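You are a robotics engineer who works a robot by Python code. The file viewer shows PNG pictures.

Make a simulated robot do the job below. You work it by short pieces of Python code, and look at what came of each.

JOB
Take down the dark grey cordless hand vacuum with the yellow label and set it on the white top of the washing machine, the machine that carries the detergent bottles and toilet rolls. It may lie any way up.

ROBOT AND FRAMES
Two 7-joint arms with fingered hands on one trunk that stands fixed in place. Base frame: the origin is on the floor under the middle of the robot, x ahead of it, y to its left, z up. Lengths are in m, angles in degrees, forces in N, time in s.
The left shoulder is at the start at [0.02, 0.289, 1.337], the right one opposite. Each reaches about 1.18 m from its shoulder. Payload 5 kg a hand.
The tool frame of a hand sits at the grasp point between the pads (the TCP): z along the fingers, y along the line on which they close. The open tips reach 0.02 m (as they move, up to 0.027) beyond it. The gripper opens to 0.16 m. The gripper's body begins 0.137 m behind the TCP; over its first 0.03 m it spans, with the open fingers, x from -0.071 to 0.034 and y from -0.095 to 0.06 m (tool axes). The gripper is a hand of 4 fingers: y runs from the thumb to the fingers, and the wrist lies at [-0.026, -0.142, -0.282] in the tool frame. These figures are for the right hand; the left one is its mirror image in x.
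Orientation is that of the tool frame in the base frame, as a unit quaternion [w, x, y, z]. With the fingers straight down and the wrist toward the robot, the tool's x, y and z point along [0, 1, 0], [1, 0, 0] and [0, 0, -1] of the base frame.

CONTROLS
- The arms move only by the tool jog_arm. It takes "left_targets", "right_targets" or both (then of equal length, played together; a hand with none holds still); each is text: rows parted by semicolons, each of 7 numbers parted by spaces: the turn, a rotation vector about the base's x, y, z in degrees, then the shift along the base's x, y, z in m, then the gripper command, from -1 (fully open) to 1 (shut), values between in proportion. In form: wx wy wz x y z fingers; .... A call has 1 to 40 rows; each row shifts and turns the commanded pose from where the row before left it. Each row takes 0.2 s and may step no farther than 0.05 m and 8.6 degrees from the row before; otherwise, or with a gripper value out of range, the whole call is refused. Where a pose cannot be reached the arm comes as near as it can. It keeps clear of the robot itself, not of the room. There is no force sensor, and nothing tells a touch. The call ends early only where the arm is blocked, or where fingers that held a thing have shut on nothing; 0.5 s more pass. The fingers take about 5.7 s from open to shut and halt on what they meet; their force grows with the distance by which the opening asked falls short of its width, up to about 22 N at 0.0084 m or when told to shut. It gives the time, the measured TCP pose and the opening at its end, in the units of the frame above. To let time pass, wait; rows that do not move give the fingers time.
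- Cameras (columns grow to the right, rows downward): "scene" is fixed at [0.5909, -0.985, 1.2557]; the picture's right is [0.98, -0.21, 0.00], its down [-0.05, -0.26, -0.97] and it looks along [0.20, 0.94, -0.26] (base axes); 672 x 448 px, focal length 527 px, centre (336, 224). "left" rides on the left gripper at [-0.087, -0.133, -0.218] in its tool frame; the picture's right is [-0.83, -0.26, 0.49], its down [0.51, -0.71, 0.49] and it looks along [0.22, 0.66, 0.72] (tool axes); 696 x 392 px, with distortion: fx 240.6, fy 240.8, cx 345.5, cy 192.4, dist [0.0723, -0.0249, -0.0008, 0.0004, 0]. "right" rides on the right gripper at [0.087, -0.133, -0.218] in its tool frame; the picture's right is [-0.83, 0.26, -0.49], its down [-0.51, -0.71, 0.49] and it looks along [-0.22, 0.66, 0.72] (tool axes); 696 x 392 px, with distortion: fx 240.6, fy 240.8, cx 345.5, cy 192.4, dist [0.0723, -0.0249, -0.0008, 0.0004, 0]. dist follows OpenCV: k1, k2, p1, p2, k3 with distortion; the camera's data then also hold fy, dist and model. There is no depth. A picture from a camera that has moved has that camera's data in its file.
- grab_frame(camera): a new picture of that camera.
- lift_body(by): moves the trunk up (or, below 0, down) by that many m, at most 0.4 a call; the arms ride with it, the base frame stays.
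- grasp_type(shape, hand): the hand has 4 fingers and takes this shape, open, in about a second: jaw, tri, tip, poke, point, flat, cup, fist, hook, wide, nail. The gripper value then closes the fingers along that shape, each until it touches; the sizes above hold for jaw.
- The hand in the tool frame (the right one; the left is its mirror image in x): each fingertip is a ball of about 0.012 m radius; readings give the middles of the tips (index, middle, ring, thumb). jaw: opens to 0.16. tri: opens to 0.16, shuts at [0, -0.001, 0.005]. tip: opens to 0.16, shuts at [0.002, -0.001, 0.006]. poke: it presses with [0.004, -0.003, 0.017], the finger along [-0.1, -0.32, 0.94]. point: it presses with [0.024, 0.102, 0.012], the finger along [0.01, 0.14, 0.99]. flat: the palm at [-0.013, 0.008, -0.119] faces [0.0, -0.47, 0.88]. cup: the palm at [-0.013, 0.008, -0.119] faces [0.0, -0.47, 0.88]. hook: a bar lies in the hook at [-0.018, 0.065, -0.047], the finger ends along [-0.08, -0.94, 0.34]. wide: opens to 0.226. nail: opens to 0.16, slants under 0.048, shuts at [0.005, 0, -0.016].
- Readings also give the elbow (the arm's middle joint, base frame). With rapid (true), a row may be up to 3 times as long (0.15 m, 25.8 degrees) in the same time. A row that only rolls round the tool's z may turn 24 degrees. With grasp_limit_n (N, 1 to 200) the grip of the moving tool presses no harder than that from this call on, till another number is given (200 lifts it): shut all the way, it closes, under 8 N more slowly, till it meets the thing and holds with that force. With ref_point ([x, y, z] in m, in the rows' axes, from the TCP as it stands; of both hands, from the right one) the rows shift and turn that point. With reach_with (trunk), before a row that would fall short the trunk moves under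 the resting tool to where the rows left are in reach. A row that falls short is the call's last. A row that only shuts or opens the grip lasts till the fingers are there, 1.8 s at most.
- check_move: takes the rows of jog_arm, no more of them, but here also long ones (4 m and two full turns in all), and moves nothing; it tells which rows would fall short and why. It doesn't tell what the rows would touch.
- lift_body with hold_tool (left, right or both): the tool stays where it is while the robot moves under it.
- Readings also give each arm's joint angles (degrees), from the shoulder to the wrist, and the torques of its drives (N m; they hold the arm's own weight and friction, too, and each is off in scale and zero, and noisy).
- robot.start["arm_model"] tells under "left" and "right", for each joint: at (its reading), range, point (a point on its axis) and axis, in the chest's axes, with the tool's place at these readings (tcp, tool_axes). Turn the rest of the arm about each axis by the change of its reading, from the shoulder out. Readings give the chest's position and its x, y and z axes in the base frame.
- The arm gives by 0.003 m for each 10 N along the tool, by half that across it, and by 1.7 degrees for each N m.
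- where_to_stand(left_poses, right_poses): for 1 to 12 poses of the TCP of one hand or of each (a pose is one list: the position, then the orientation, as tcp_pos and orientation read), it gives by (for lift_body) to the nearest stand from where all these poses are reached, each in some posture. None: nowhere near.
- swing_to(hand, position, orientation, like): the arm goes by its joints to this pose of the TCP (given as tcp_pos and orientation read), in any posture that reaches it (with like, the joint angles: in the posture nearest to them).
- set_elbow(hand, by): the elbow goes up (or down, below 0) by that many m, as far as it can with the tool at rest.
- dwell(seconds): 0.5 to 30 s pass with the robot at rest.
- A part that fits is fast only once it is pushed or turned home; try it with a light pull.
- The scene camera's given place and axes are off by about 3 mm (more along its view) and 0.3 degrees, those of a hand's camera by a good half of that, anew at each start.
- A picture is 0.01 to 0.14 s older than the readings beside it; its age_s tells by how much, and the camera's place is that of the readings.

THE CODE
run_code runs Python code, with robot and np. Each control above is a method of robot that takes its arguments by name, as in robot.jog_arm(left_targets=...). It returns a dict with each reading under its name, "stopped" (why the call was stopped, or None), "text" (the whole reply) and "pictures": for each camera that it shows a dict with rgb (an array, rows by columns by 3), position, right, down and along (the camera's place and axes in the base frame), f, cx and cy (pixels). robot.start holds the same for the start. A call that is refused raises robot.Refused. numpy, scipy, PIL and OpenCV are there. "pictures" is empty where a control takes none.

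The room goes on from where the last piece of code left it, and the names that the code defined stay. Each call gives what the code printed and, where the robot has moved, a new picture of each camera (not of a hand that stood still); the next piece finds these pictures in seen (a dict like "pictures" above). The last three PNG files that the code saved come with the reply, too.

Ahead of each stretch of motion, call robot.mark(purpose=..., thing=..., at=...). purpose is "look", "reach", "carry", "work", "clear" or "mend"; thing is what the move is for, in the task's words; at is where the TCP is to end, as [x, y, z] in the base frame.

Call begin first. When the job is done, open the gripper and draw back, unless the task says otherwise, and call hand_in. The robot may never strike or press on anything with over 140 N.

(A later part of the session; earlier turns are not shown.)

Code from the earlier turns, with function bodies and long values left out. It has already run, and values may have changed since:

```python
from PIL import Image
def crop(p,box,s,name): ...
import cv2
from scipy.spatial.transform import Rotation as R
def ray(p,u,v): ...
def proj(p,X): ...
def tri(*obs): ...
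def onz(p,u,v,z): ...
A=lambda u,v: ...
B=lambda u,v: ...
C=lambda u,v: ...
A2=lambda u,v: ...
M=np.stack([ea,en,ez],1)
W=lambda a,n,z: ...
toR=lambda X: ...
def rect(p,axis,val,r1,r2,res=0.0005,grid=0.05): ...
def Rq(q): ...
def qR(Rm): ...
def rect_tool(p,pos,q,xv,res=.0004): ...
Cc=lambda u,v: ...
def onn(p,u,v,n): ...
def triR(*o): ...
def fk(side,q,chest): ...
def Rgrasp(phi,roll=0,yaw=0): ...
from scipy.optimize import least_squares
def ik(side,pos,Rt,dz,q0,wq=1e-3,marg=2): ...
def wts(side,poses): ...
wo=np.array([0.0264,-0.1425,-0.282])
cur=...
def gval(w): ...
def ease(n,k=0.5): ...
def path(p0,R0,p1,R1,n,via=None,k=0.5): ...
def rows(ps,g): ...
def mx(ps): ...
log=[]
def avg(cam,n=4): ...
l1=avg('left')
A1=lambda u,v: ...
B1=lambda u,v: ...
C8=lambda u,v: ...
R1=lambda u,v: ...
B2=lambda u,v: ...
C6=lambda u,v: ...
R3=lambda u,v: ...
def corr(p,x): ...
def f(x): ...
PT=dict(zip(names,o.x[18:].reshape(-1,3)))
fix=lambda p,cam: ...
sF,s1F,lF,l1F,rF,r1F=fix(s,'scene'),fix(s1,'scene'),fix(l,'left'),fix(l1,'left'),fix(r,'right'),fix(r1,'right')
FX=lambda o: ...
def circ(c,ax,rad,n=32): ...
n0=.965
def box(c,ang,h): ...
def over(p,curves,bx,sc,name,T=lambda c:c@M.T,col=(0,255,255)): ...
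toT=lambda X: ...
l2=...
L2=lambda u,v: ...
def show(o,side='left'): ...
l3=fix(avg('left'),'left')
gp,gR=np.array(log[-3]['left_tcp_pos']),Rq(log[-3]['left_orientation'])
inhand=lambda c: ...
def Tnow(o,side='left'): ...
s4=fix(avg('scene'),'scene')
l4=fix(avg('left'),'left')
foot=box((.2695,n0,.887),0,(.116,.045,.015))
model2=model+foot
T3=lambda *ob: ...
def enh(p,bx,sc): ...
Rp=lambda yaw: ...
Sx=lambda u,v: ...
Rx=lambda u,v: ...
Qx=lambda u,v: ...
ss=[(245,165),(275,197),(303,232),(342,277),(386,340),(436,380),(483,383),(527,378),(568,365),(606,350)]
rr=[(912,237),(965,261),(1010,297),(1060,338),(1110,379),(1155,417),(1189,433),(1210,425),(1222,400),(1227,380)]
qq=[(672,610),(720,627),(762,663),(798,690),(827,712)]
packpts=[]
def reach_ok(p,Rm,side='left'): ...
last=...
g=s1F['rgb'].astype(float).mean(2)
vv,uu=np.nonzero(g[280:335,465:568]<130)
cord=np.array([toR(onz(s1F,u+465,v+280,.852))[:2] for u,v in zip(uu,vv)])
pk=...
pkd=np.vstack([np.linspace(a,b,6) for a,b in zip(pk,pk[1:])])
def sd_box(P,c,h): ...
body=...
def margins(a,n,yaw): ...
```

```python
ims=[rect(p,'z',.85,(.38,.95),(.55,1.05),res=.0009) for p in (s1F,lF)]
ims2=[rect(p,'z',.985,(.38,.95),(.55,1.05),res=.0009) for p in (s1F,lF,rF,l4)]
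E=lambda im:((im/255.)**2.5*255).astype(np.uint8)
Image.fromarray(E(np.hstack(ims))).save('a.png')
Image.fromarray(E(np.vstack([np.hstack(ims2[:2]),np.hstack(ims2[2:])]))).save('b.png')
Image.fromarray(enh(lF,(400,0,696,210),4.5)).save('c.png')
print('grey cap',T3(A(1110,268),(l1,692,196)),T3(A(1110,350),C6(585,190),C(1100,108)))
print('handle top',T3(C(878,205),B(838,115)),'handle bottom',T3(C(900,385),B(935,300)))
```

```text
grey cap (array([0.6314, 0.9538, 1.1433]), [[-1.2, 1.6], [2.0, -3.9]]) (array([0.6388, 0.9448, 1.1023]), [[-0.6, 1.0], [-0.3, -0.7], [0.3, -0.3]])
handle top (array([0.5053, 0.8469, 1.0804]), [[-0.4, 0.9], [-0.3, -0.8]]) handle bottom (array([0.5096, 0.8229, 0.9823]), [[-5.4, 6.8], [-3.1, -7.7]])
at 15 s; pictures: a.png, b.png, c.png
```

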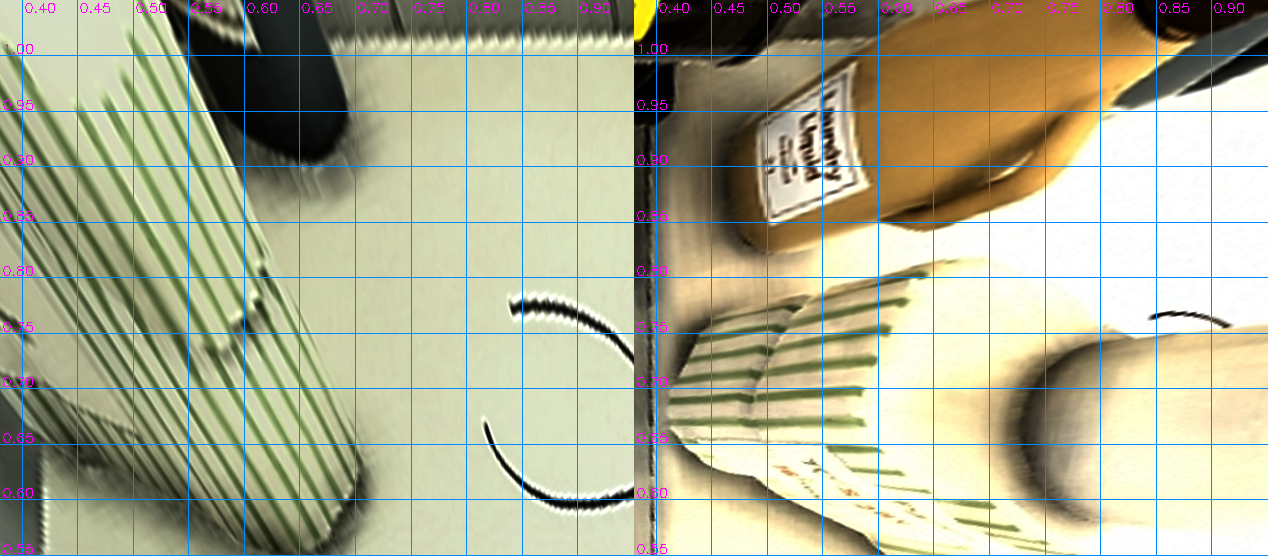

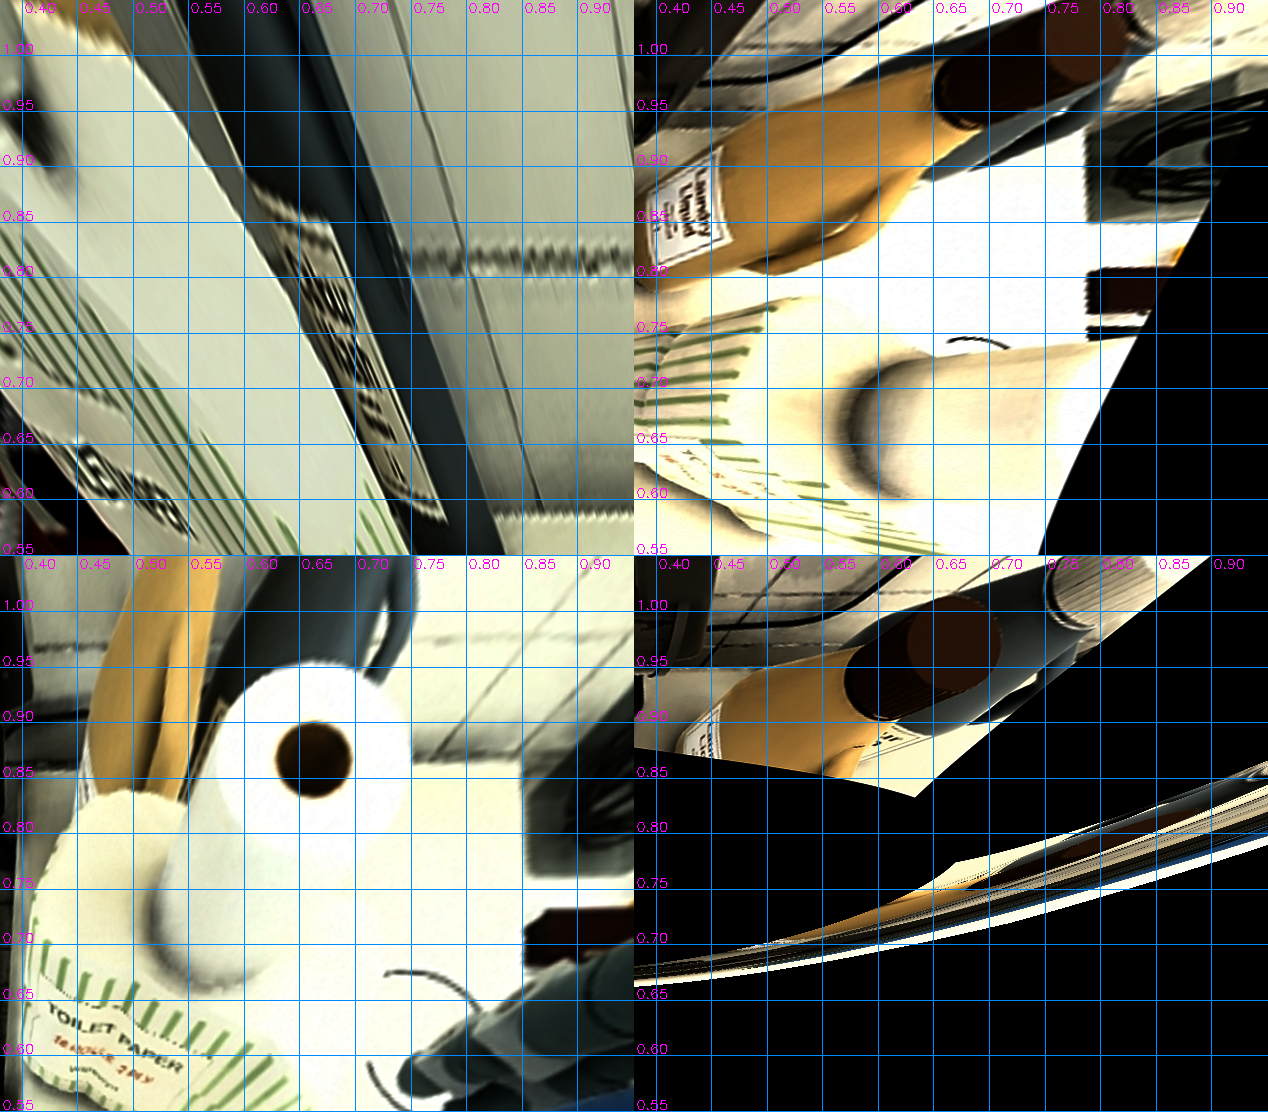

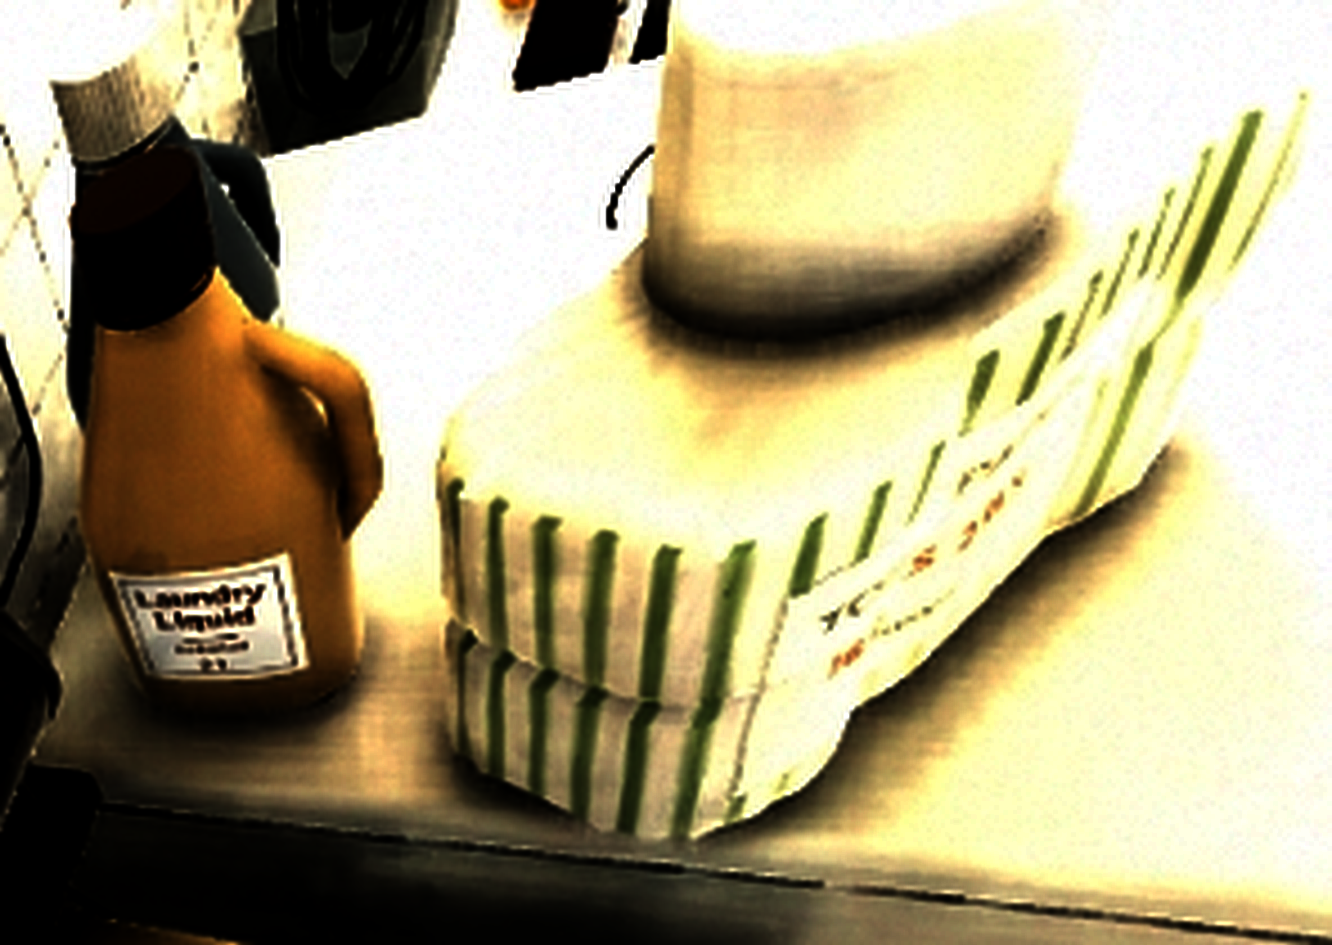

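```python
pk=np.array([(.41,.655),(.569,.577),(.60,.552),(.636,.538),(.672,.5475),(.6935,.58),(.709,.62),(.709,.645),(.70,.665),(.68,.68),(.47,.778),(.43,.76),(.40,.69),(.41,.655)])
pkd=np.vstack([np.linspace(a,b,8) for a,b in zip(pk,pk[1:])])
def ell(c,h,ang):
    t=np.linspace(0,2*np.pi,24);Q=R.from_euler('z',ang,degrees=True).as_matrix()[:2,:2]
    return np.stack([h[0]*np.cos(t),h[1]*np.sin(t)],1)@Q.T+c
beige=np.vstack([ell((.504,.881),(.063,.042),-85),ell((.510,.82),(.012,.012),0)])
grey=np.vstack([ell((.638,.947),(.063,.042),-40),ell((.685,.908),(.012,.012),0)])
def margins2(a,n,yaw):
    c_,s_=np.cos(np.radians(yaw)),np.sin(np.radians(yaw));Q=np.array([[c_,-s_],[s_,c_]])
    loc=lambda P:(P-[a,n])@Q+[.2746,0]
    bd=lambda P:np.minimum(sd_box(loc(P),[.267,0],[.116,.056]),sd_box(loc(P),[.266,0],[.146,.040])).min()
    mc=sd_box(loc(cord),[.2695,0],[.116,.045]).min()
    w=np.array([a,n])+Q@[-.1127,-.2187]
    return bd(pkd),bd(beige),bd(grey),mc,.86-np.linalg.norm(w-[-.193,.216])
for yaw in range(-55,1,5):
    best=max(((min(margins2(a,n,yaw)),a,n) for a in np.arange(.65,.76,.003) for n in np.arange(.72,.83,.003)))
    print(yaw,np.round(best,3),np.round(margins2(best[1],best[2],yaw),3))
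```

```text
-55 [0.006 0.725 0.741] [0.008 0.061 0.006 0.007 0.025]
-50 [0.01  0.722 0.741] [0.01  0.053 0.011 0.011 0.037]
-45 [0.015 0.719 0.747] [0.015 0.045 0.015 0.019 0.043]
-40 [0.021 0.719 0.75 ] [0.021 0.043 0.022 0.022 0.046]
-35 [0.024 0.716 0.753] [0.024 0.041 0.026 0.025 0.05 ]
-30 [0.027 0.704 0.762] [0.027 0.028 0.03  0.028 0.056]
-25 [0.024 0.701 0.759] [0.024 0.027 0.044 0.025 0.058]
-20 [0.023 0.704 0.777] [0.032 0.023 0.036 0.023 0.042]
-15 [0.023 0.71  0.789] [0.035 0.023 0.032 0.023 0.025]
-10 [0.021 0.71  0.78 ] [0.021 0.023 0.048 0.022 0.021]
-5 [0.014 0.704 0.783] [0.015 0.016 0.052 0.028 0.014]
0 [0.008 0.695 0.786] [0.008 0.01  0.054 0.036 0.009]
at 15 s; pictures: none, as the robot has not moved
```

```python
feat={k:toR(PT[k]) for k in ('screw1','screw2','lab2','lab3','lab4','red')}
feat['foot']=np.array([.383,.923,.882]);feat['txt']=np.array([.255,.928,1.038]);feat['rib']=np.array([.185,.925,1.04]);feat['stubedge']=np.array([.285,.944,1.19])
FK=list(feat);FP=np.array([feat[k] for k in FK])
camT=dict(l2);camT['position']=gR.inv().apply(l2['position']-gp)
for k in ('right','down','along'):camT[k]=gR.inv().apply(l2[k])
def gray(p):
    g=cv2.cvtColor(p['rgb'],cv2.COLOR_RGB2GRAY);return cv2.resize(g,None,fx=4,fy=4,interpolation=cv2.INTER_CUBIC)
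def slip(pnew,pref=l3,verbose=True):
    X=inhand(FP);uv=proj(camT,X);g0,g1=gray(pref),gray(pnew);D=[];Q=[]
    for u,v in uv:
        x,y=int((u+.5)*4),int((v+.5)*4);h=24;sr=40
        m=cv2.matchTemplate(g1[y-h-sr:y+h+sr,x-h-sr:x+h+sr],g0[y-h:y+h,x-h:x+h],cv2.TM_CCOEFF_NORMED)
        _,q,_,lc=cv2.minMaxLoc(m);D.append((np.array(lc)-sr)/4);Q.append(q)
    D=np.array(D);Q=np.array(Q);ok=Q>.8
    def f(x): return np.r_[((proj(camT,R.from_rotvec(x[:3]).apply(X)+x[3:])-uv-D)[ok]/.3).ravel(),x[3:]/.003]
    o_=least_squares(f,np.zeros(6),loss='soft_l1',x_scale=.003)
    if verbose: print(dict(zip(FK,zip(D.tolist(),Q.round(2)))),o_.fun.round(1))
    print('turn in vacuum axes (A,N,U) deg',toR(gR.apply(np.degrees(o_.x[:3]))),'shift',toR(gR.apply(o_.x[3:])))
    return o_.x
sl=slip(l4)
def vac(p,Rm,sl): return lambda c:Rm.apply(R.from_rotvec(sl[:3]).apply(inhand(c))+sl[3:])+p
def Rlevel(yaw,sl): return R.from_euler('z',yaw,degrees=True)*gR*R.from_rotvec(sl[:3]).inv()
allp=np.vstack(model2)
def clear(p,Rm):
    X=toR(vac(p,Rm,sl)(allp));out=[]
    def cyl(c,rad,top):
        dr=np.linalg.norm(X[:,:2]-c,axis=1)-rad;dz=X[:,2]-top
        return (np.hypot(np.maximum(dr,0),np.maximum(dz,0))+np.minimum(np.maximum(dr,dz),0)).min()
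    return np.round([min(cyl((.504,.881),.027,1.157),cyl((.504,.881),.045,1.09),cyl((.504,.905),.04,1.03),cyl((.506,.85),.04,1.08)),min(cyl((.638,.947),.027,1.152),cyl((.638,.947),.042,1.09),cyl((.66,.928),.04,1.07)),cyl((.5416,.6665),.057,1.157),1.05-X[:,1].max(),X[:,2].min()],3)
from scipy.interpolate import CubicSpline
def spline(pts,n,k=.6):
    pts=np.array(pts);d=np.r_[0,np.cumsum(np.linalg.norm(np.diff(pts,axis=0),axis=1))]
    cs=CubicSpline(d,pts,bc_type='natural');return cs(ease(n,k)*d[-1]),ease(n,k)
R0=cur['left'][1];R1_=Rlevel(-30,sl)
pts,tt=spline([cur['left'][0],W(.28,.925,1.31),W(.325,.885,1.42),W(.43,.835,1.462),W(.56,.795,1.455),W(.67,.772,1.41),W(.702,.766,1.34),W(.707,.765,1.27)],32)
u=np.clip((tt-.12)/.7,0,1);u=3*u**2-2*u**3
PL=[(p,R.from_rotvec((R1_*R0.inv()).as_rotvec()*x)*R0) for p,x in zip(pts,u)]
for p,Rm in PL: print(toR(p),clear(p,Rm),round(np.linalg.norm(p+Rm.apply(wo)-[.02,.289,1.337]),3))
print(mx(PL));print(robot.check_move(left_targets=rows(PL+path(*PL[-1],W(.707,.765,1.095),R1_,5)[1:],1))['text'])
```

```text
{'screw1': ([0.0, 0.75], np.float64(0.92)), 'screw2': ([0.25, 0.0], np.float64(0.54)), 'lab2': ([1.25, 0.25], np.float64(0.99)), 'lab3': ([2.25, -0.25], np.float64(0.98)), 'lab4': ([2.75, 1.0], np.float64(0.99)), 'red': ([1.75, 4.0], np.float64(0.96)), 'foot': ([2.5, -3.25], np.float64(0.96)), 'txt': ([2.0, 0.75], np.float64(0.97)), 'rib': ([2.5, 1.5], np.float64(0.96)), 'stubedge': ([-2.0, 1.5], np.float64(0.97))} [-0.7 -0.2  0.1 -0.6  0.  -0.2 -0.2 -0.1 -0.4 -0.8  0.8 -0.1 -0.1 -0.3
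 -0.4  1.6  3.1  2.1  0.  -0.5 -0. ]
turn in vacuum axes (A,N,U) deg [ 0.7342 -1.1834  0.5369] shift [ 0.     -0.0013 -0.0004]
[0.2746 0.9542 1.1977] [0.052 0.179 0.227 0.041 0.947] 0.629
[0.2745 0.9515 1.2082] [0.051 0.179 0.225 0.043 0.957] 0.628
[0.2746 0.9483 1.2211] [0.05  0.179 0.222 0.046 0.97 ] 0.627
[0.2747 0.9444 1.2364] [0.048 0.179 0.219 0.05  0.986] 0.626
[0.2752 0.94   1.2538] [0.05  0.18  0.215 0.055 1.003] 0.626
[0.2762 0.9349 1.2732] [0.059 0.182 0.21  0.06  1.022] 0.626
[0.278  0.9292 1.2945] [0.058 0.186 0.206 0.065 1.044] 0.628
[0.2812 0.9229 1.3177] [0.057 0.189 0.199 0.072 1.067] 0.63
[0.2862 0.9157 1.3424] [0.056 0.188 0.19  0.078 1.092] 0.635
[0.2937 0.9077 1.3675] [0.059 0.187 0.178 0.084 1.117] 0.641
[0.3044 0.8987 1.3917] [0.056 0.182 0.163 0.09  1.141] 0.649
[0.3192 0.8886 1.4137] [0.043 0.174 0.145 0.097 1.163] 0.659
[0.3388 0.8771 1.4317] [0.036 0.159 0.126 0.104 1.182] 0.67
[0.3628 0.8646 1.4453] [0.043 0.145 0.106 0.112 1.196] 0.681
[0.39   0.8518 1.4548] [0.053 0.132 0.088 0.121 1.205] 0.693
[0.4191 0.8394 1.4606] [0.058 0.123 0.075 0.128 1.212] 0.706
[0.4486 0.828  1.4635] [0.06  0.12  0.067 0.135 1.215] 0.72
[0.4779 0.8178 1.4638] [0.06  0.122 0.064 0.141 1.215] 0.733
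[0.5073 0.8088 1.4621] [0.058 0.123 0.061 0.146 1.214] 0.748
[0.5369 0.8007 1.4586] [0.054 0.119 0.058 0.151 1.211] 0.763
[0.5668 0.7934 1.4538] [0.049 0.113 0.055 0.155 1.206] 0.779
[0.5966 0.7867 1.4477] [0.043 0.103 0.052 0.16  1.2  ] 0.795
[0.6245 0.7809 1.4391] [0.035 0.091 0.051 0.164 1.192] 0.81
[0.6489 0.776  1.4271] [0.038 0.078 0.05  0.168 1.18 ] 0.822
[0.6688 0.7722 1.4112] [0.05  0.067 0.052 0.171 1.164] 0.83
[0.6835 0.7694 1.3915] [0.064 0.061 0.057 0.174 1.144] 0.834
[0.6937 0.7675 1.3698] [0.061 0.055 0.06  0.176 1.123] 0.835
[0.7002 0.7663 1.3482] [0.054 0.044 0.063 0.177 1.101] 0.834
[0.7039 0.7656 1.3281] [0.053 0.037 0.064 0.177 1.081] 0.832
[0.7058 0.7653 1.3101] [0.053 0.034 0.062 0.178 1.063] 0.829
[0.7066 0.7651 1.2943] [0.054 0.034 0.058 0.178 1.047] 0.826
[0.7069 0.765  1.2809] [0.052 0.034 0.057 0.178 1.034] 0.824
[0.707 0.765 1.27 ] [0.045 0.034 0.056 0.178 1.023] 0.822
(np.float64(2.6627942057798992), np.float64(0.03217908310710985))
every row is in reach
left fingertips at the last pose, as now bent (base frame): [[1.068, 0.026, 1.1], [1.061, 0.053, 1.09], [1.053, 0.081, 1.084], [1.015, 0.017, 1.084]]
at 15 s; pictures: scene
```

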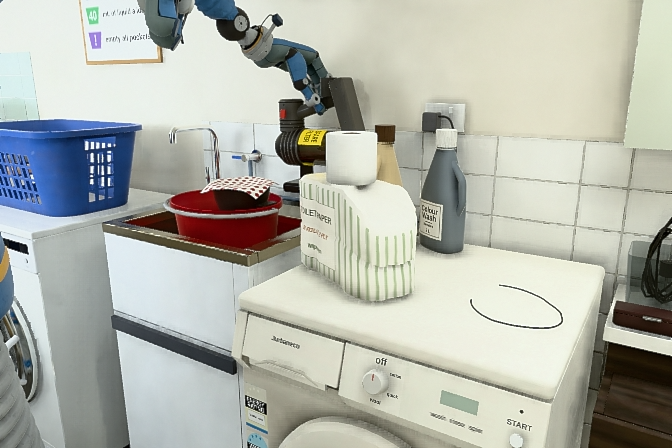

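```python
def stretch(p,bx,sc,lo=2,hi=98):
    im=np.array(Image.fromarray(p['rgb']).crop(bx).resize((int((bx[2]-bx[0])*sc),int((bx[3]-bx[1])*sc)),Image.LANCZOS)).astype(float)
    a,b=(np.percentile(im,lo),np.percentile(im,hi)) if lo<100 else (lo,hi)
    return (np.clip((im-a)/(b-a),0,1)*255).astype(np.uint8)
r1b=fix(avg('right',8),'right')
Image.fromarray(np.vstack([stretch(rF,(376,0,696,160),4),stretch(r1b,(376,0,696,160),4)])).save('a.png')
im=rect(s4,'n',1.055,(-.7,1.3),(1.0,1.6),res=.0015,grid=.1).astype(float)
im2=rect(sF,'n',1.055,(-.7,1.3),(1.0,1.6),res=.0015,grid=.1).astype(float)
Image.fromarray((np.clip((np.vstack([im,im2])-160)/85,0,1)*255).astype(np.uint8)).save('b.png')
for nm,p in dict(s=sF,l=lF,l1=l1F,l4=l4,r=rF,r1=r1b).items():
    print(nm,toR(p['position']),[(round(np.degrees(np.arctan2(d[1],d[0]))),round(np.degrees(np.arcsin(d[2])))) for d in [toR(ray(p,u,0)[1]) for u in np.linspace(0,p['rgb'].shape[1]-1,7)]])
```

```text
s [ 1.1209 -0.2704  1.2555] [(154, 7), (145, 7), (135, 8), (123, 8), (112, 8), (102, 7), (93, 7)]
l [0.0656 0.6727 1.4271] [(78, 10), (68, 3), (55, -6), (37, -16), (18, -25), (1, -31), (-13, -33)]
l1 [0.285  0.7491 1.4135] [(130, 16), (118, 13), (102, 10), (83, 4), (64, -3), (49, -8), (37, -10)]
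l4 [0.2806 0.7608 1.3876] [(132, 10), (119, 8), (103, 7), (83, 4), (63, 1), (48, -2), (36, -4)]
r [0.3726 0.3839 1.3975] [(104, -33), (90, -31), (73, -25), (54, -16), (36, -5), (23, 4), (13, 11)]
r1 [ 0.5355 -0.072   1.5211] [(104, -33), (90, -31), (73, -25), (54, -16), (36, -5), (23, 4), (13, 11)]
at 15 s; pictures: a.png, b.png
```

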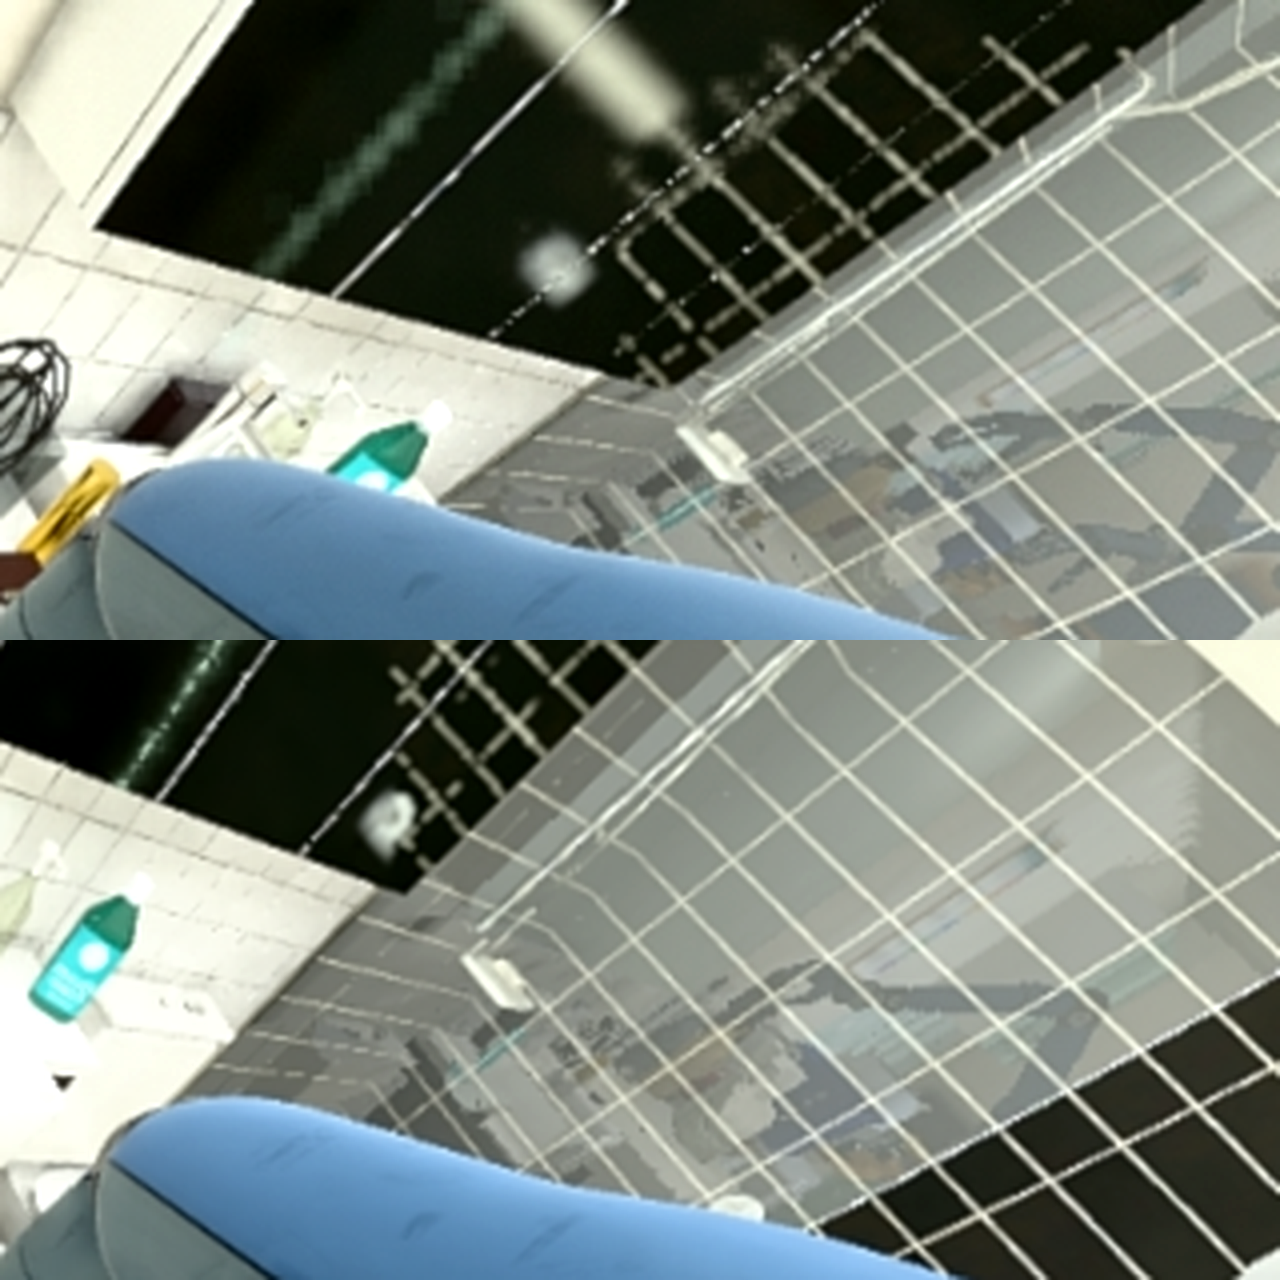

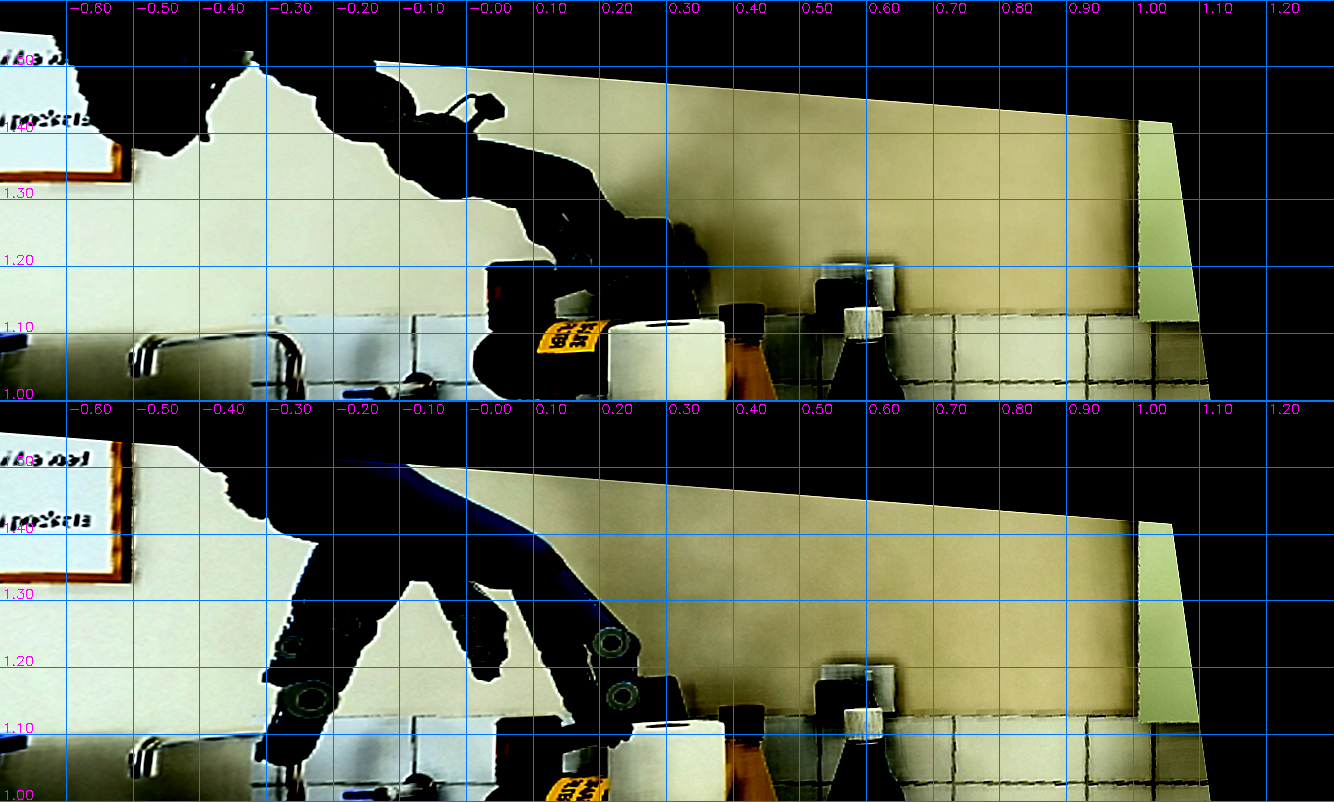

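```python
o4=log[-1]
_,_,jp=fk('left',o4['left_joint angles'],np.array(o4['chest position'])+[.0075,0,-.005])
arm=toR(np.vstack([jp[[1,3,5]],o4['left_tcp_pos']]))
mir=lambda ag:(lambda c:(c*[-1,1,1]+[2*ag,0,0])@M.T)
for ag in (1.7,1.8,1.9,2.0,2.1): print(ag,proj(r1b,mir(ag)(arm)).round().tolist())
ag=least_squares(lambda x:(proj(r1b,mir(x[0])(arm[1:2]))[0]-[647,92]),[1.9]).x[0];print(ag)
r1c=fix(avg('right',16),'right')
# rectify the reflection onto the plane a=0.6
nn,zz=np.meshgrid(np.arange(0,1.2,.002),np.arange(2.2,.8,-.002))
X=mir(ag)(np.stack([np.full_like(nn,.6),nn,zz],-1).reshape(-1,3))
out=[]
for p in (r1c,rF):
    uv=proj(p,X).reshape(nn.shape+(2,)).astype(np.float32)
    im=cv2.remap(p['rgb'],uv[...,0],uv[...,1],cv2.INTER_CUBIC).astype(float)
    im=(np.clip((im-100)/85,0,1)*255).astype(np.uint8).copy()
    for z in np.arange(.9,2.2,.2): cv2.putText(im,'%.1f'%z,(2,int((2.2-z)/.002)),0,.5,(255,0,255),1)
    for n in np.arange(.2,1.2,.2): cv2.putText(im,'%.1f'%n,(int(n/.002),690),0,.5,(255,0,255),1)
    cv2.rectangle(im,(int(.5/.002),int((2.2-1.75)/.002)),(int(.95/.002),int((2.2-1.4)/.002)),(255,0,0),1)
    out.append(im)
Image.fromarray(np.hstack(out)).save('a.png')
```

```text
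1.7 [[608.0, 126.0], [639.0, 71.0], [564.0, 69.0], [516.0, 69.0]]
1.8 [[611.0, 126.0], [641.0, 75.0], [570.0, 73.0], [524.0, 73.0]]
1.9 [[614.0, 127.0], [643.0, 79.0], [576.0, 77.0], [531.0, 76.0]]
2.0 [[617.0, 128.0], [644.0, 83.0], [580.0, 80.0], [538.0, 79.0]]
2.1 [[620.0, 128.0], [645.0, 86.0], [585.0, 83.0], [544.0, 82.0]]
2.3307832535635544
at 15 s; pictures: a.png
```

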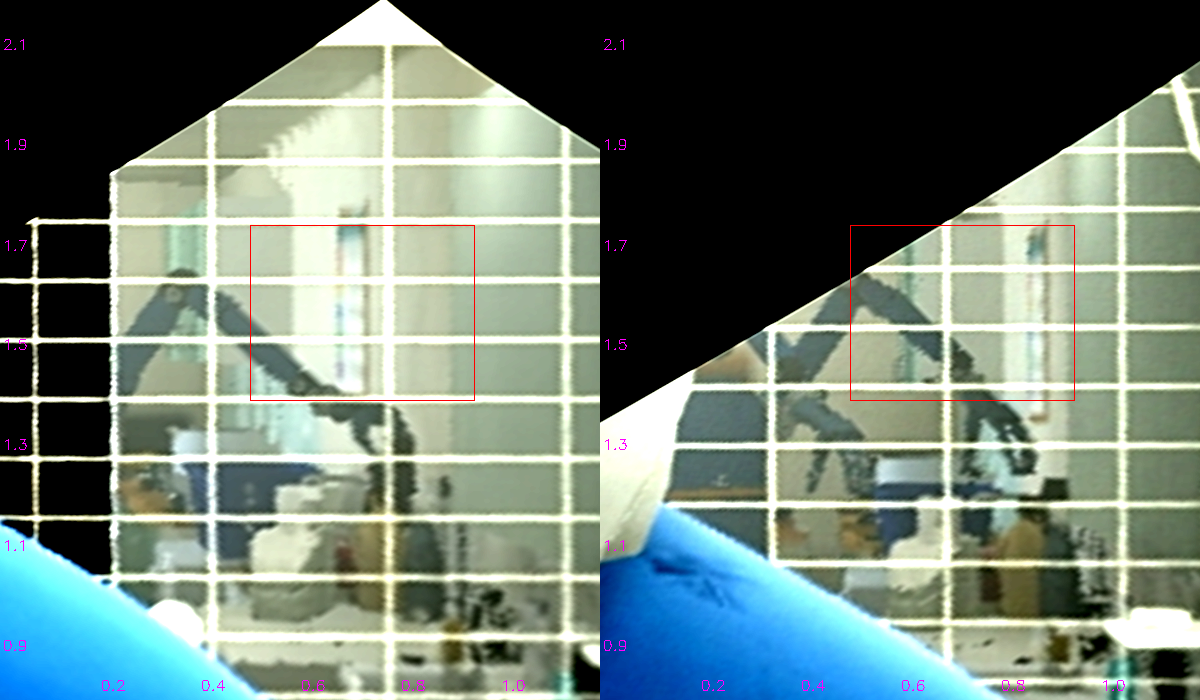

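```python
robot.mark(purpose='carry',thing='dark grey cordless hand vacuum',at=list(map(float,W(.707,.765,1.096))))
o=robot.jog_arm(left_targets=rows(PL,1));log.append(o);cur['left']=PL[-1]
show(o)
s5=fix(avg('scene'),'scene');l5=fix(avg('left'),'left');r5=fix(avg('right'),'right')
sl=slip(l5)
Tn=vac(np.array(o['left_tcp_pos']),Rq(o['left_orientation']),sl)
Tf=vac(W(.707,.765,1.096),Rlevel(-30,sl),sl)
fb=np.array([(.1535,n0-.045,.872),(.3855,n0-.045,.872),(.3855,n0+.045,.872),(.1535,n0+.045,.872),(.1535,n0-.045,.872)])
fb=np.vstack([np.linspace(a,b,10) for a,b in zip(fb,fb[1:])])
pkc=[np.c_[pkd,np.full(len(pkd),z)]@M.T for z in (.85,1.0)]
over(s5,[Tn(c) for c in model2]+[Tf(fb)],(300,20,580,330),3.6,'a.png',lambda c:c)
over(r5,[Tn(c) for c in foot]+[Tf(fb)],(80,0,320,160),5,'b.png',lambda c:c)
crop(l5,(100,180,620,392),2.6,'c.png')
```

```text
stopped None t 21.9
left_tcp_pos: [1.0402, 0.0246, 1.2707]
left_orientation: [0.234, 0.578, 0.782, -0.009]
left_width: 0.0262
left_shape: jaw
left_fingertips: [[-0.0103, 0.0255, 0.0065], [0.0188, 0.0247, 0.0062], [0.0489, 0.0267, -0.0006], [-0.0003, -0.0291, 0.0048]]
left_joint angles: [124.6, -21.5, -12.9, 49.4, 16.3, -20.1, 35.4]
left_joint torques: [70.58, 13.47, -12.7, -30.5, 0.09, 7.62, 0.5]
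left_elbow: [0.3827, 0.1346, 1.548]
left joints allow a turn about the tool's z of: [60.0, -20.0]
trunk travel left (down, up): [-0.338, 0.352]
chest position: [0.0113, -0.0019, 1.3366]
left room [0.7089 0.7616 1.2707] cmd [0.707 0.765 1.27 ] rot err [ 0.0121  0.3762 -0.1354]
{'screw1': ([-0.25, 0.75], np.float64(0.85)), 'screw2': ([2.0, -0.75], np.float64(0.69)), 'lab2': ([1.25, -0.25], np.float64(0.98)), 'lab3': ([2.25, -1.0], np.float64(0.91)), 'lab4': ([3.25, 0.25], np.float64(0.98)), 'red': ([3.0, 5.0], np.float64(0.94)), 'foot': ([2.75, -5.5], np.float64(0.97)), 'txt': ([2.5, 0.25], np.float64(0.97)), 'rib': ([3.5, 1.75], np.float64(0.93)), 'stubedge': ([-4.0, 2.75], np.float64(0.99))} [-2.1  0.4  0.3 -0.5  1.1 -0.9  0.9  0.7 -1.8 -1.8  0.3 -0.  -0.4 -0.1
 -0.8  0.5  7.7  0.7  0.2 -0.3  0.2]
turn in vacuum axes (A,N,U) deg [ 1.1285 -1.5732  0.7771] shift [-0.0003 -0.0008 -0.0011]
at 22 s; pictures: scene, left, a.png, b.png, c.png
```

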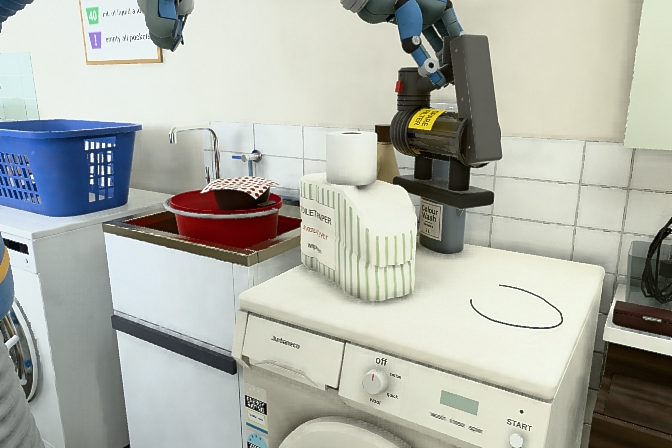

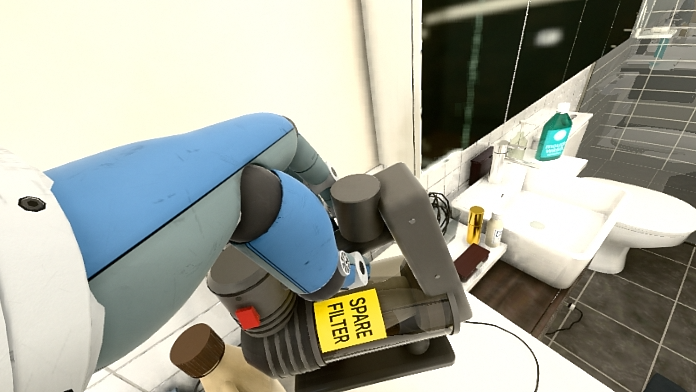

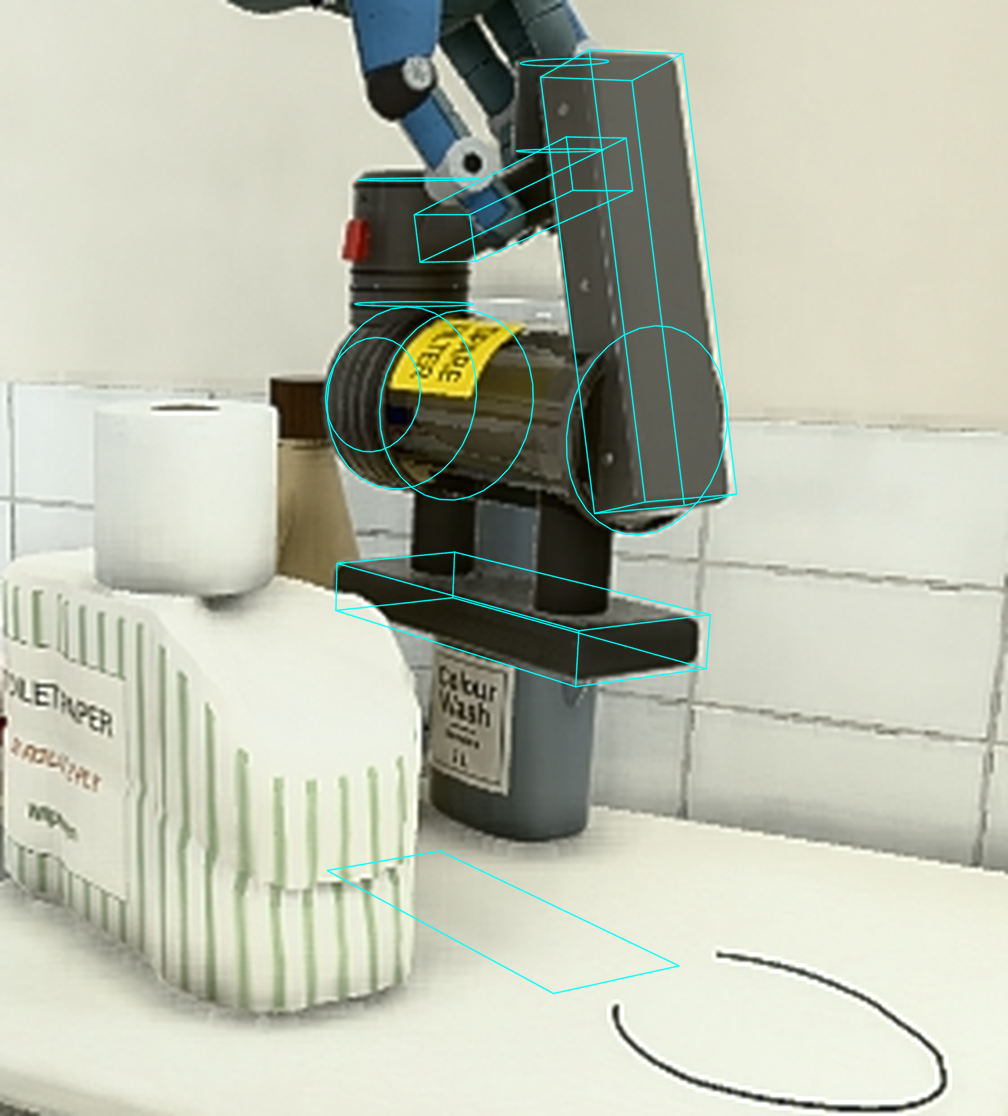

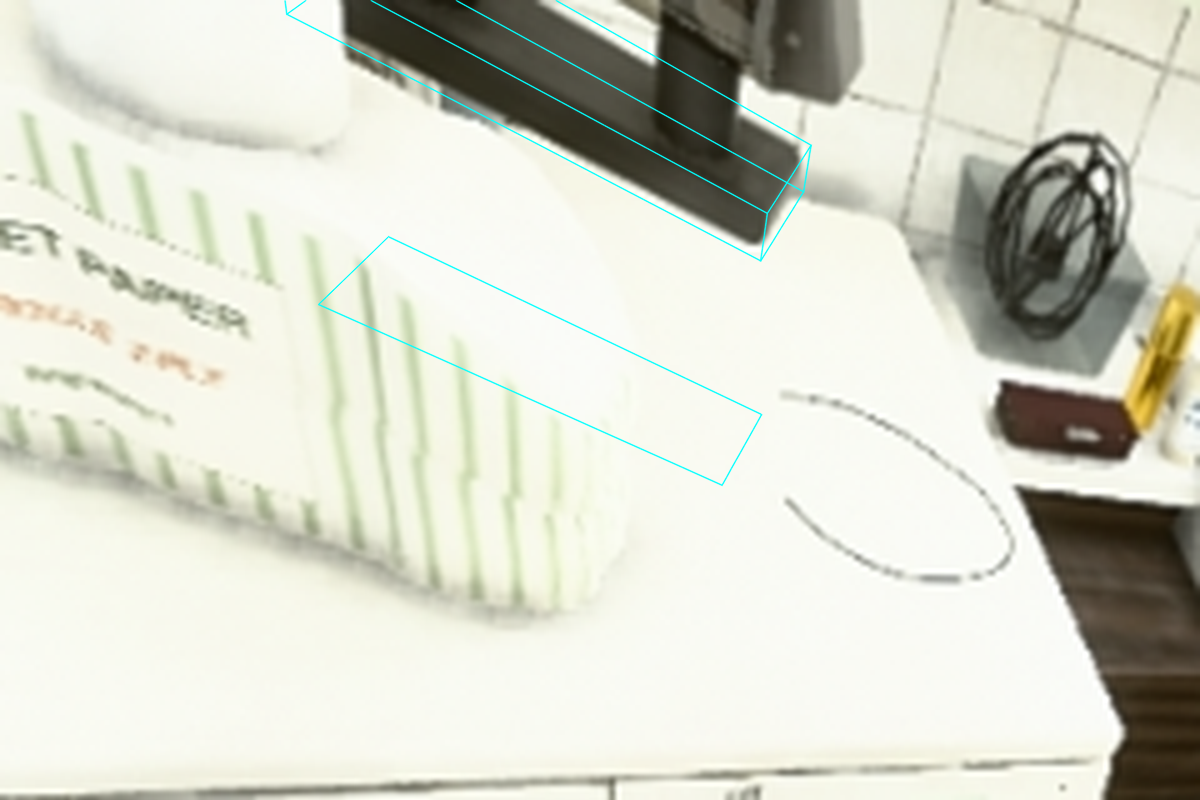

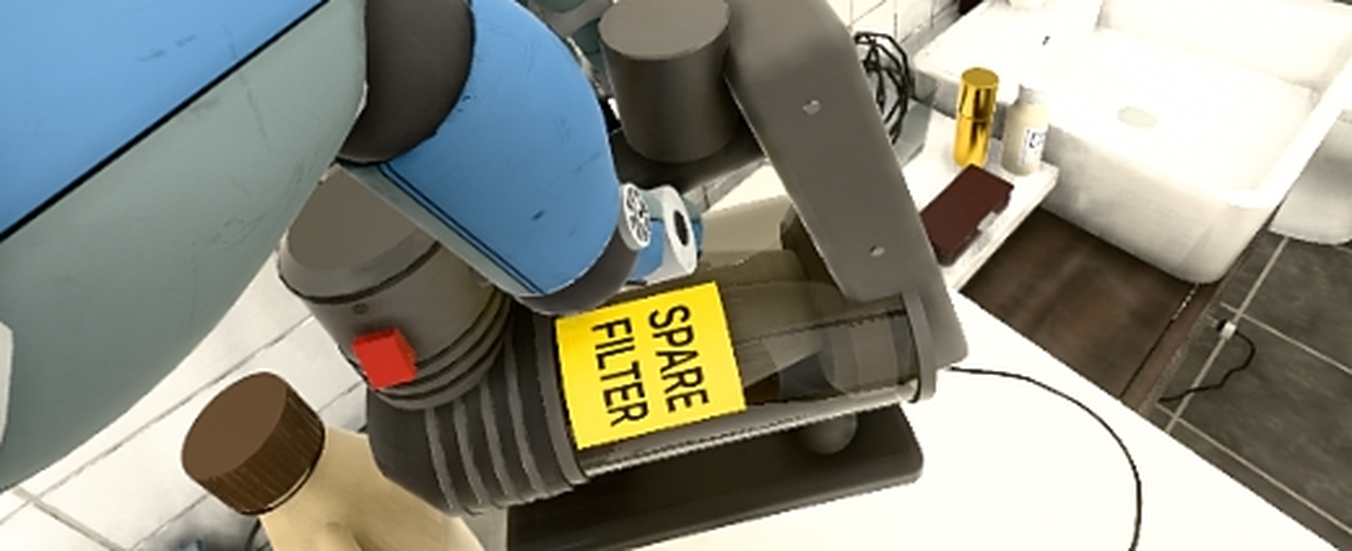

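```python
Rf=Rlevel(-30,sl)
pa=W(.706,.767,1.108);pf=W(.706,.767,1.0945)
PL=path(*cur['left'],pa,Rf,12,k=.7)+path(pa,Rf,pf,Rf,4,k=0)[1:]
print(mx(PL))
c=robot.check_move(left_targets=rows(PL,1));print(c['text'].split('\n')[0])
robot.mark(purpose='carry',thing='dark grey cordless hand vacuum',at=list(map(float,pf)))
o=robot.jog_arm(left_targets=rows(PL,1));log.append(o);cur['left']=PL[-1]
show(o)
s6=fix(avg('scene'),'scene');l6=fix(avg('left'),'left');r6=fix(avg('right'),'right')
sl6=slip(l6)
Tn=vac(np.array(o['left_tcp_pos']),Rq(o['left_orientation']),sl6)
print(toR(Tn(fb[::10])))
crop(s6,(260,50,580,330),3.6,'a.png')
over(s6,[Tn(fb)],(400,240,520,310),9,'b.png',lambda c:c)
over(r6,[Tn(fb)],(80,0,320,160),5,'c.png',lambda c:c)
```

```text
(np.float64(0.06749116055024669), np.float64(0.018095473526165806))
every row is in reach
stopped None t 25.7
left_tcp_pos: [1.04, 0.027, 1.0963]
left_orientation: [0.228, 0.576, 0.785, -0.013]
left_width: 0.0233
left_shape: jaw
left_fingertips: [[-0.0096, 0.0177, 0.0038], [0.0186, 0.0188, 0.0038], [0.0479, 0.0239, -0.001], [-0.0001, -0.0173, 0.002]]
left_joint angles: [113.1, -22.8, -14.8, 52.1, 16.1, -7.7, 37.2]
left_joint torques: [70.1, 10.49, -13.35, -27.33, 0.1, 7.55, 0.15]
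left_elbow: [0.4169, 0.1223, 1.4698]
left joints allow a turn about the tool's z of: [60.0, 0.0]
trunk travel left (down, up): [-0.338, 0.352]
chest position: [0.0112, -0.002, 1.3366]
left room [0.707  0.7632 1.0963] cmd [0.706  0.767  1.0945] rot err [-0.4813  0.4513  0.3672]
{'screw1': ([10.0, -8.75], np.float64(0.3)), 'screw2': ([6.75, 5.0], np.float64(0.2)), 'lab2': ([3.0, -0.75], np.float64(0.61)), 'lab3': ([-1.75, 0.25], np.float64(0.35)), 'lab4': ([-10.0, -7.0], np.float64(0.51)), 'red': ([0.75, -10.0], np.float64(0.5)), 'foot': ([-10.0, 0.25], np.float64(0.63)), 'txt': ([3.25, -3.0], np.float64(0.66)), 'rib': ([-10.0, -8.75], np.float64(0.85)), 'stubedge': ([9.25, 7.0], np.float64(0.92))} [ 0.  -0.   0.  -0.   0.3 -0.2 -0.1]
turn in vacuum axes (A,N,U) deg [ 5.064   6.5448 -1.049 ] shift [-0.001  -0.0005 -0.0003]
[[0.5571 0.8175 0.8671]
 [0.753  0.6979 0.8338]
 [0.8005 0.7742 0.8388]
 [0.6045 0.8938 0.8721]]
at 26 s; pictures: scene, left, a.png, b.png, c.png
```

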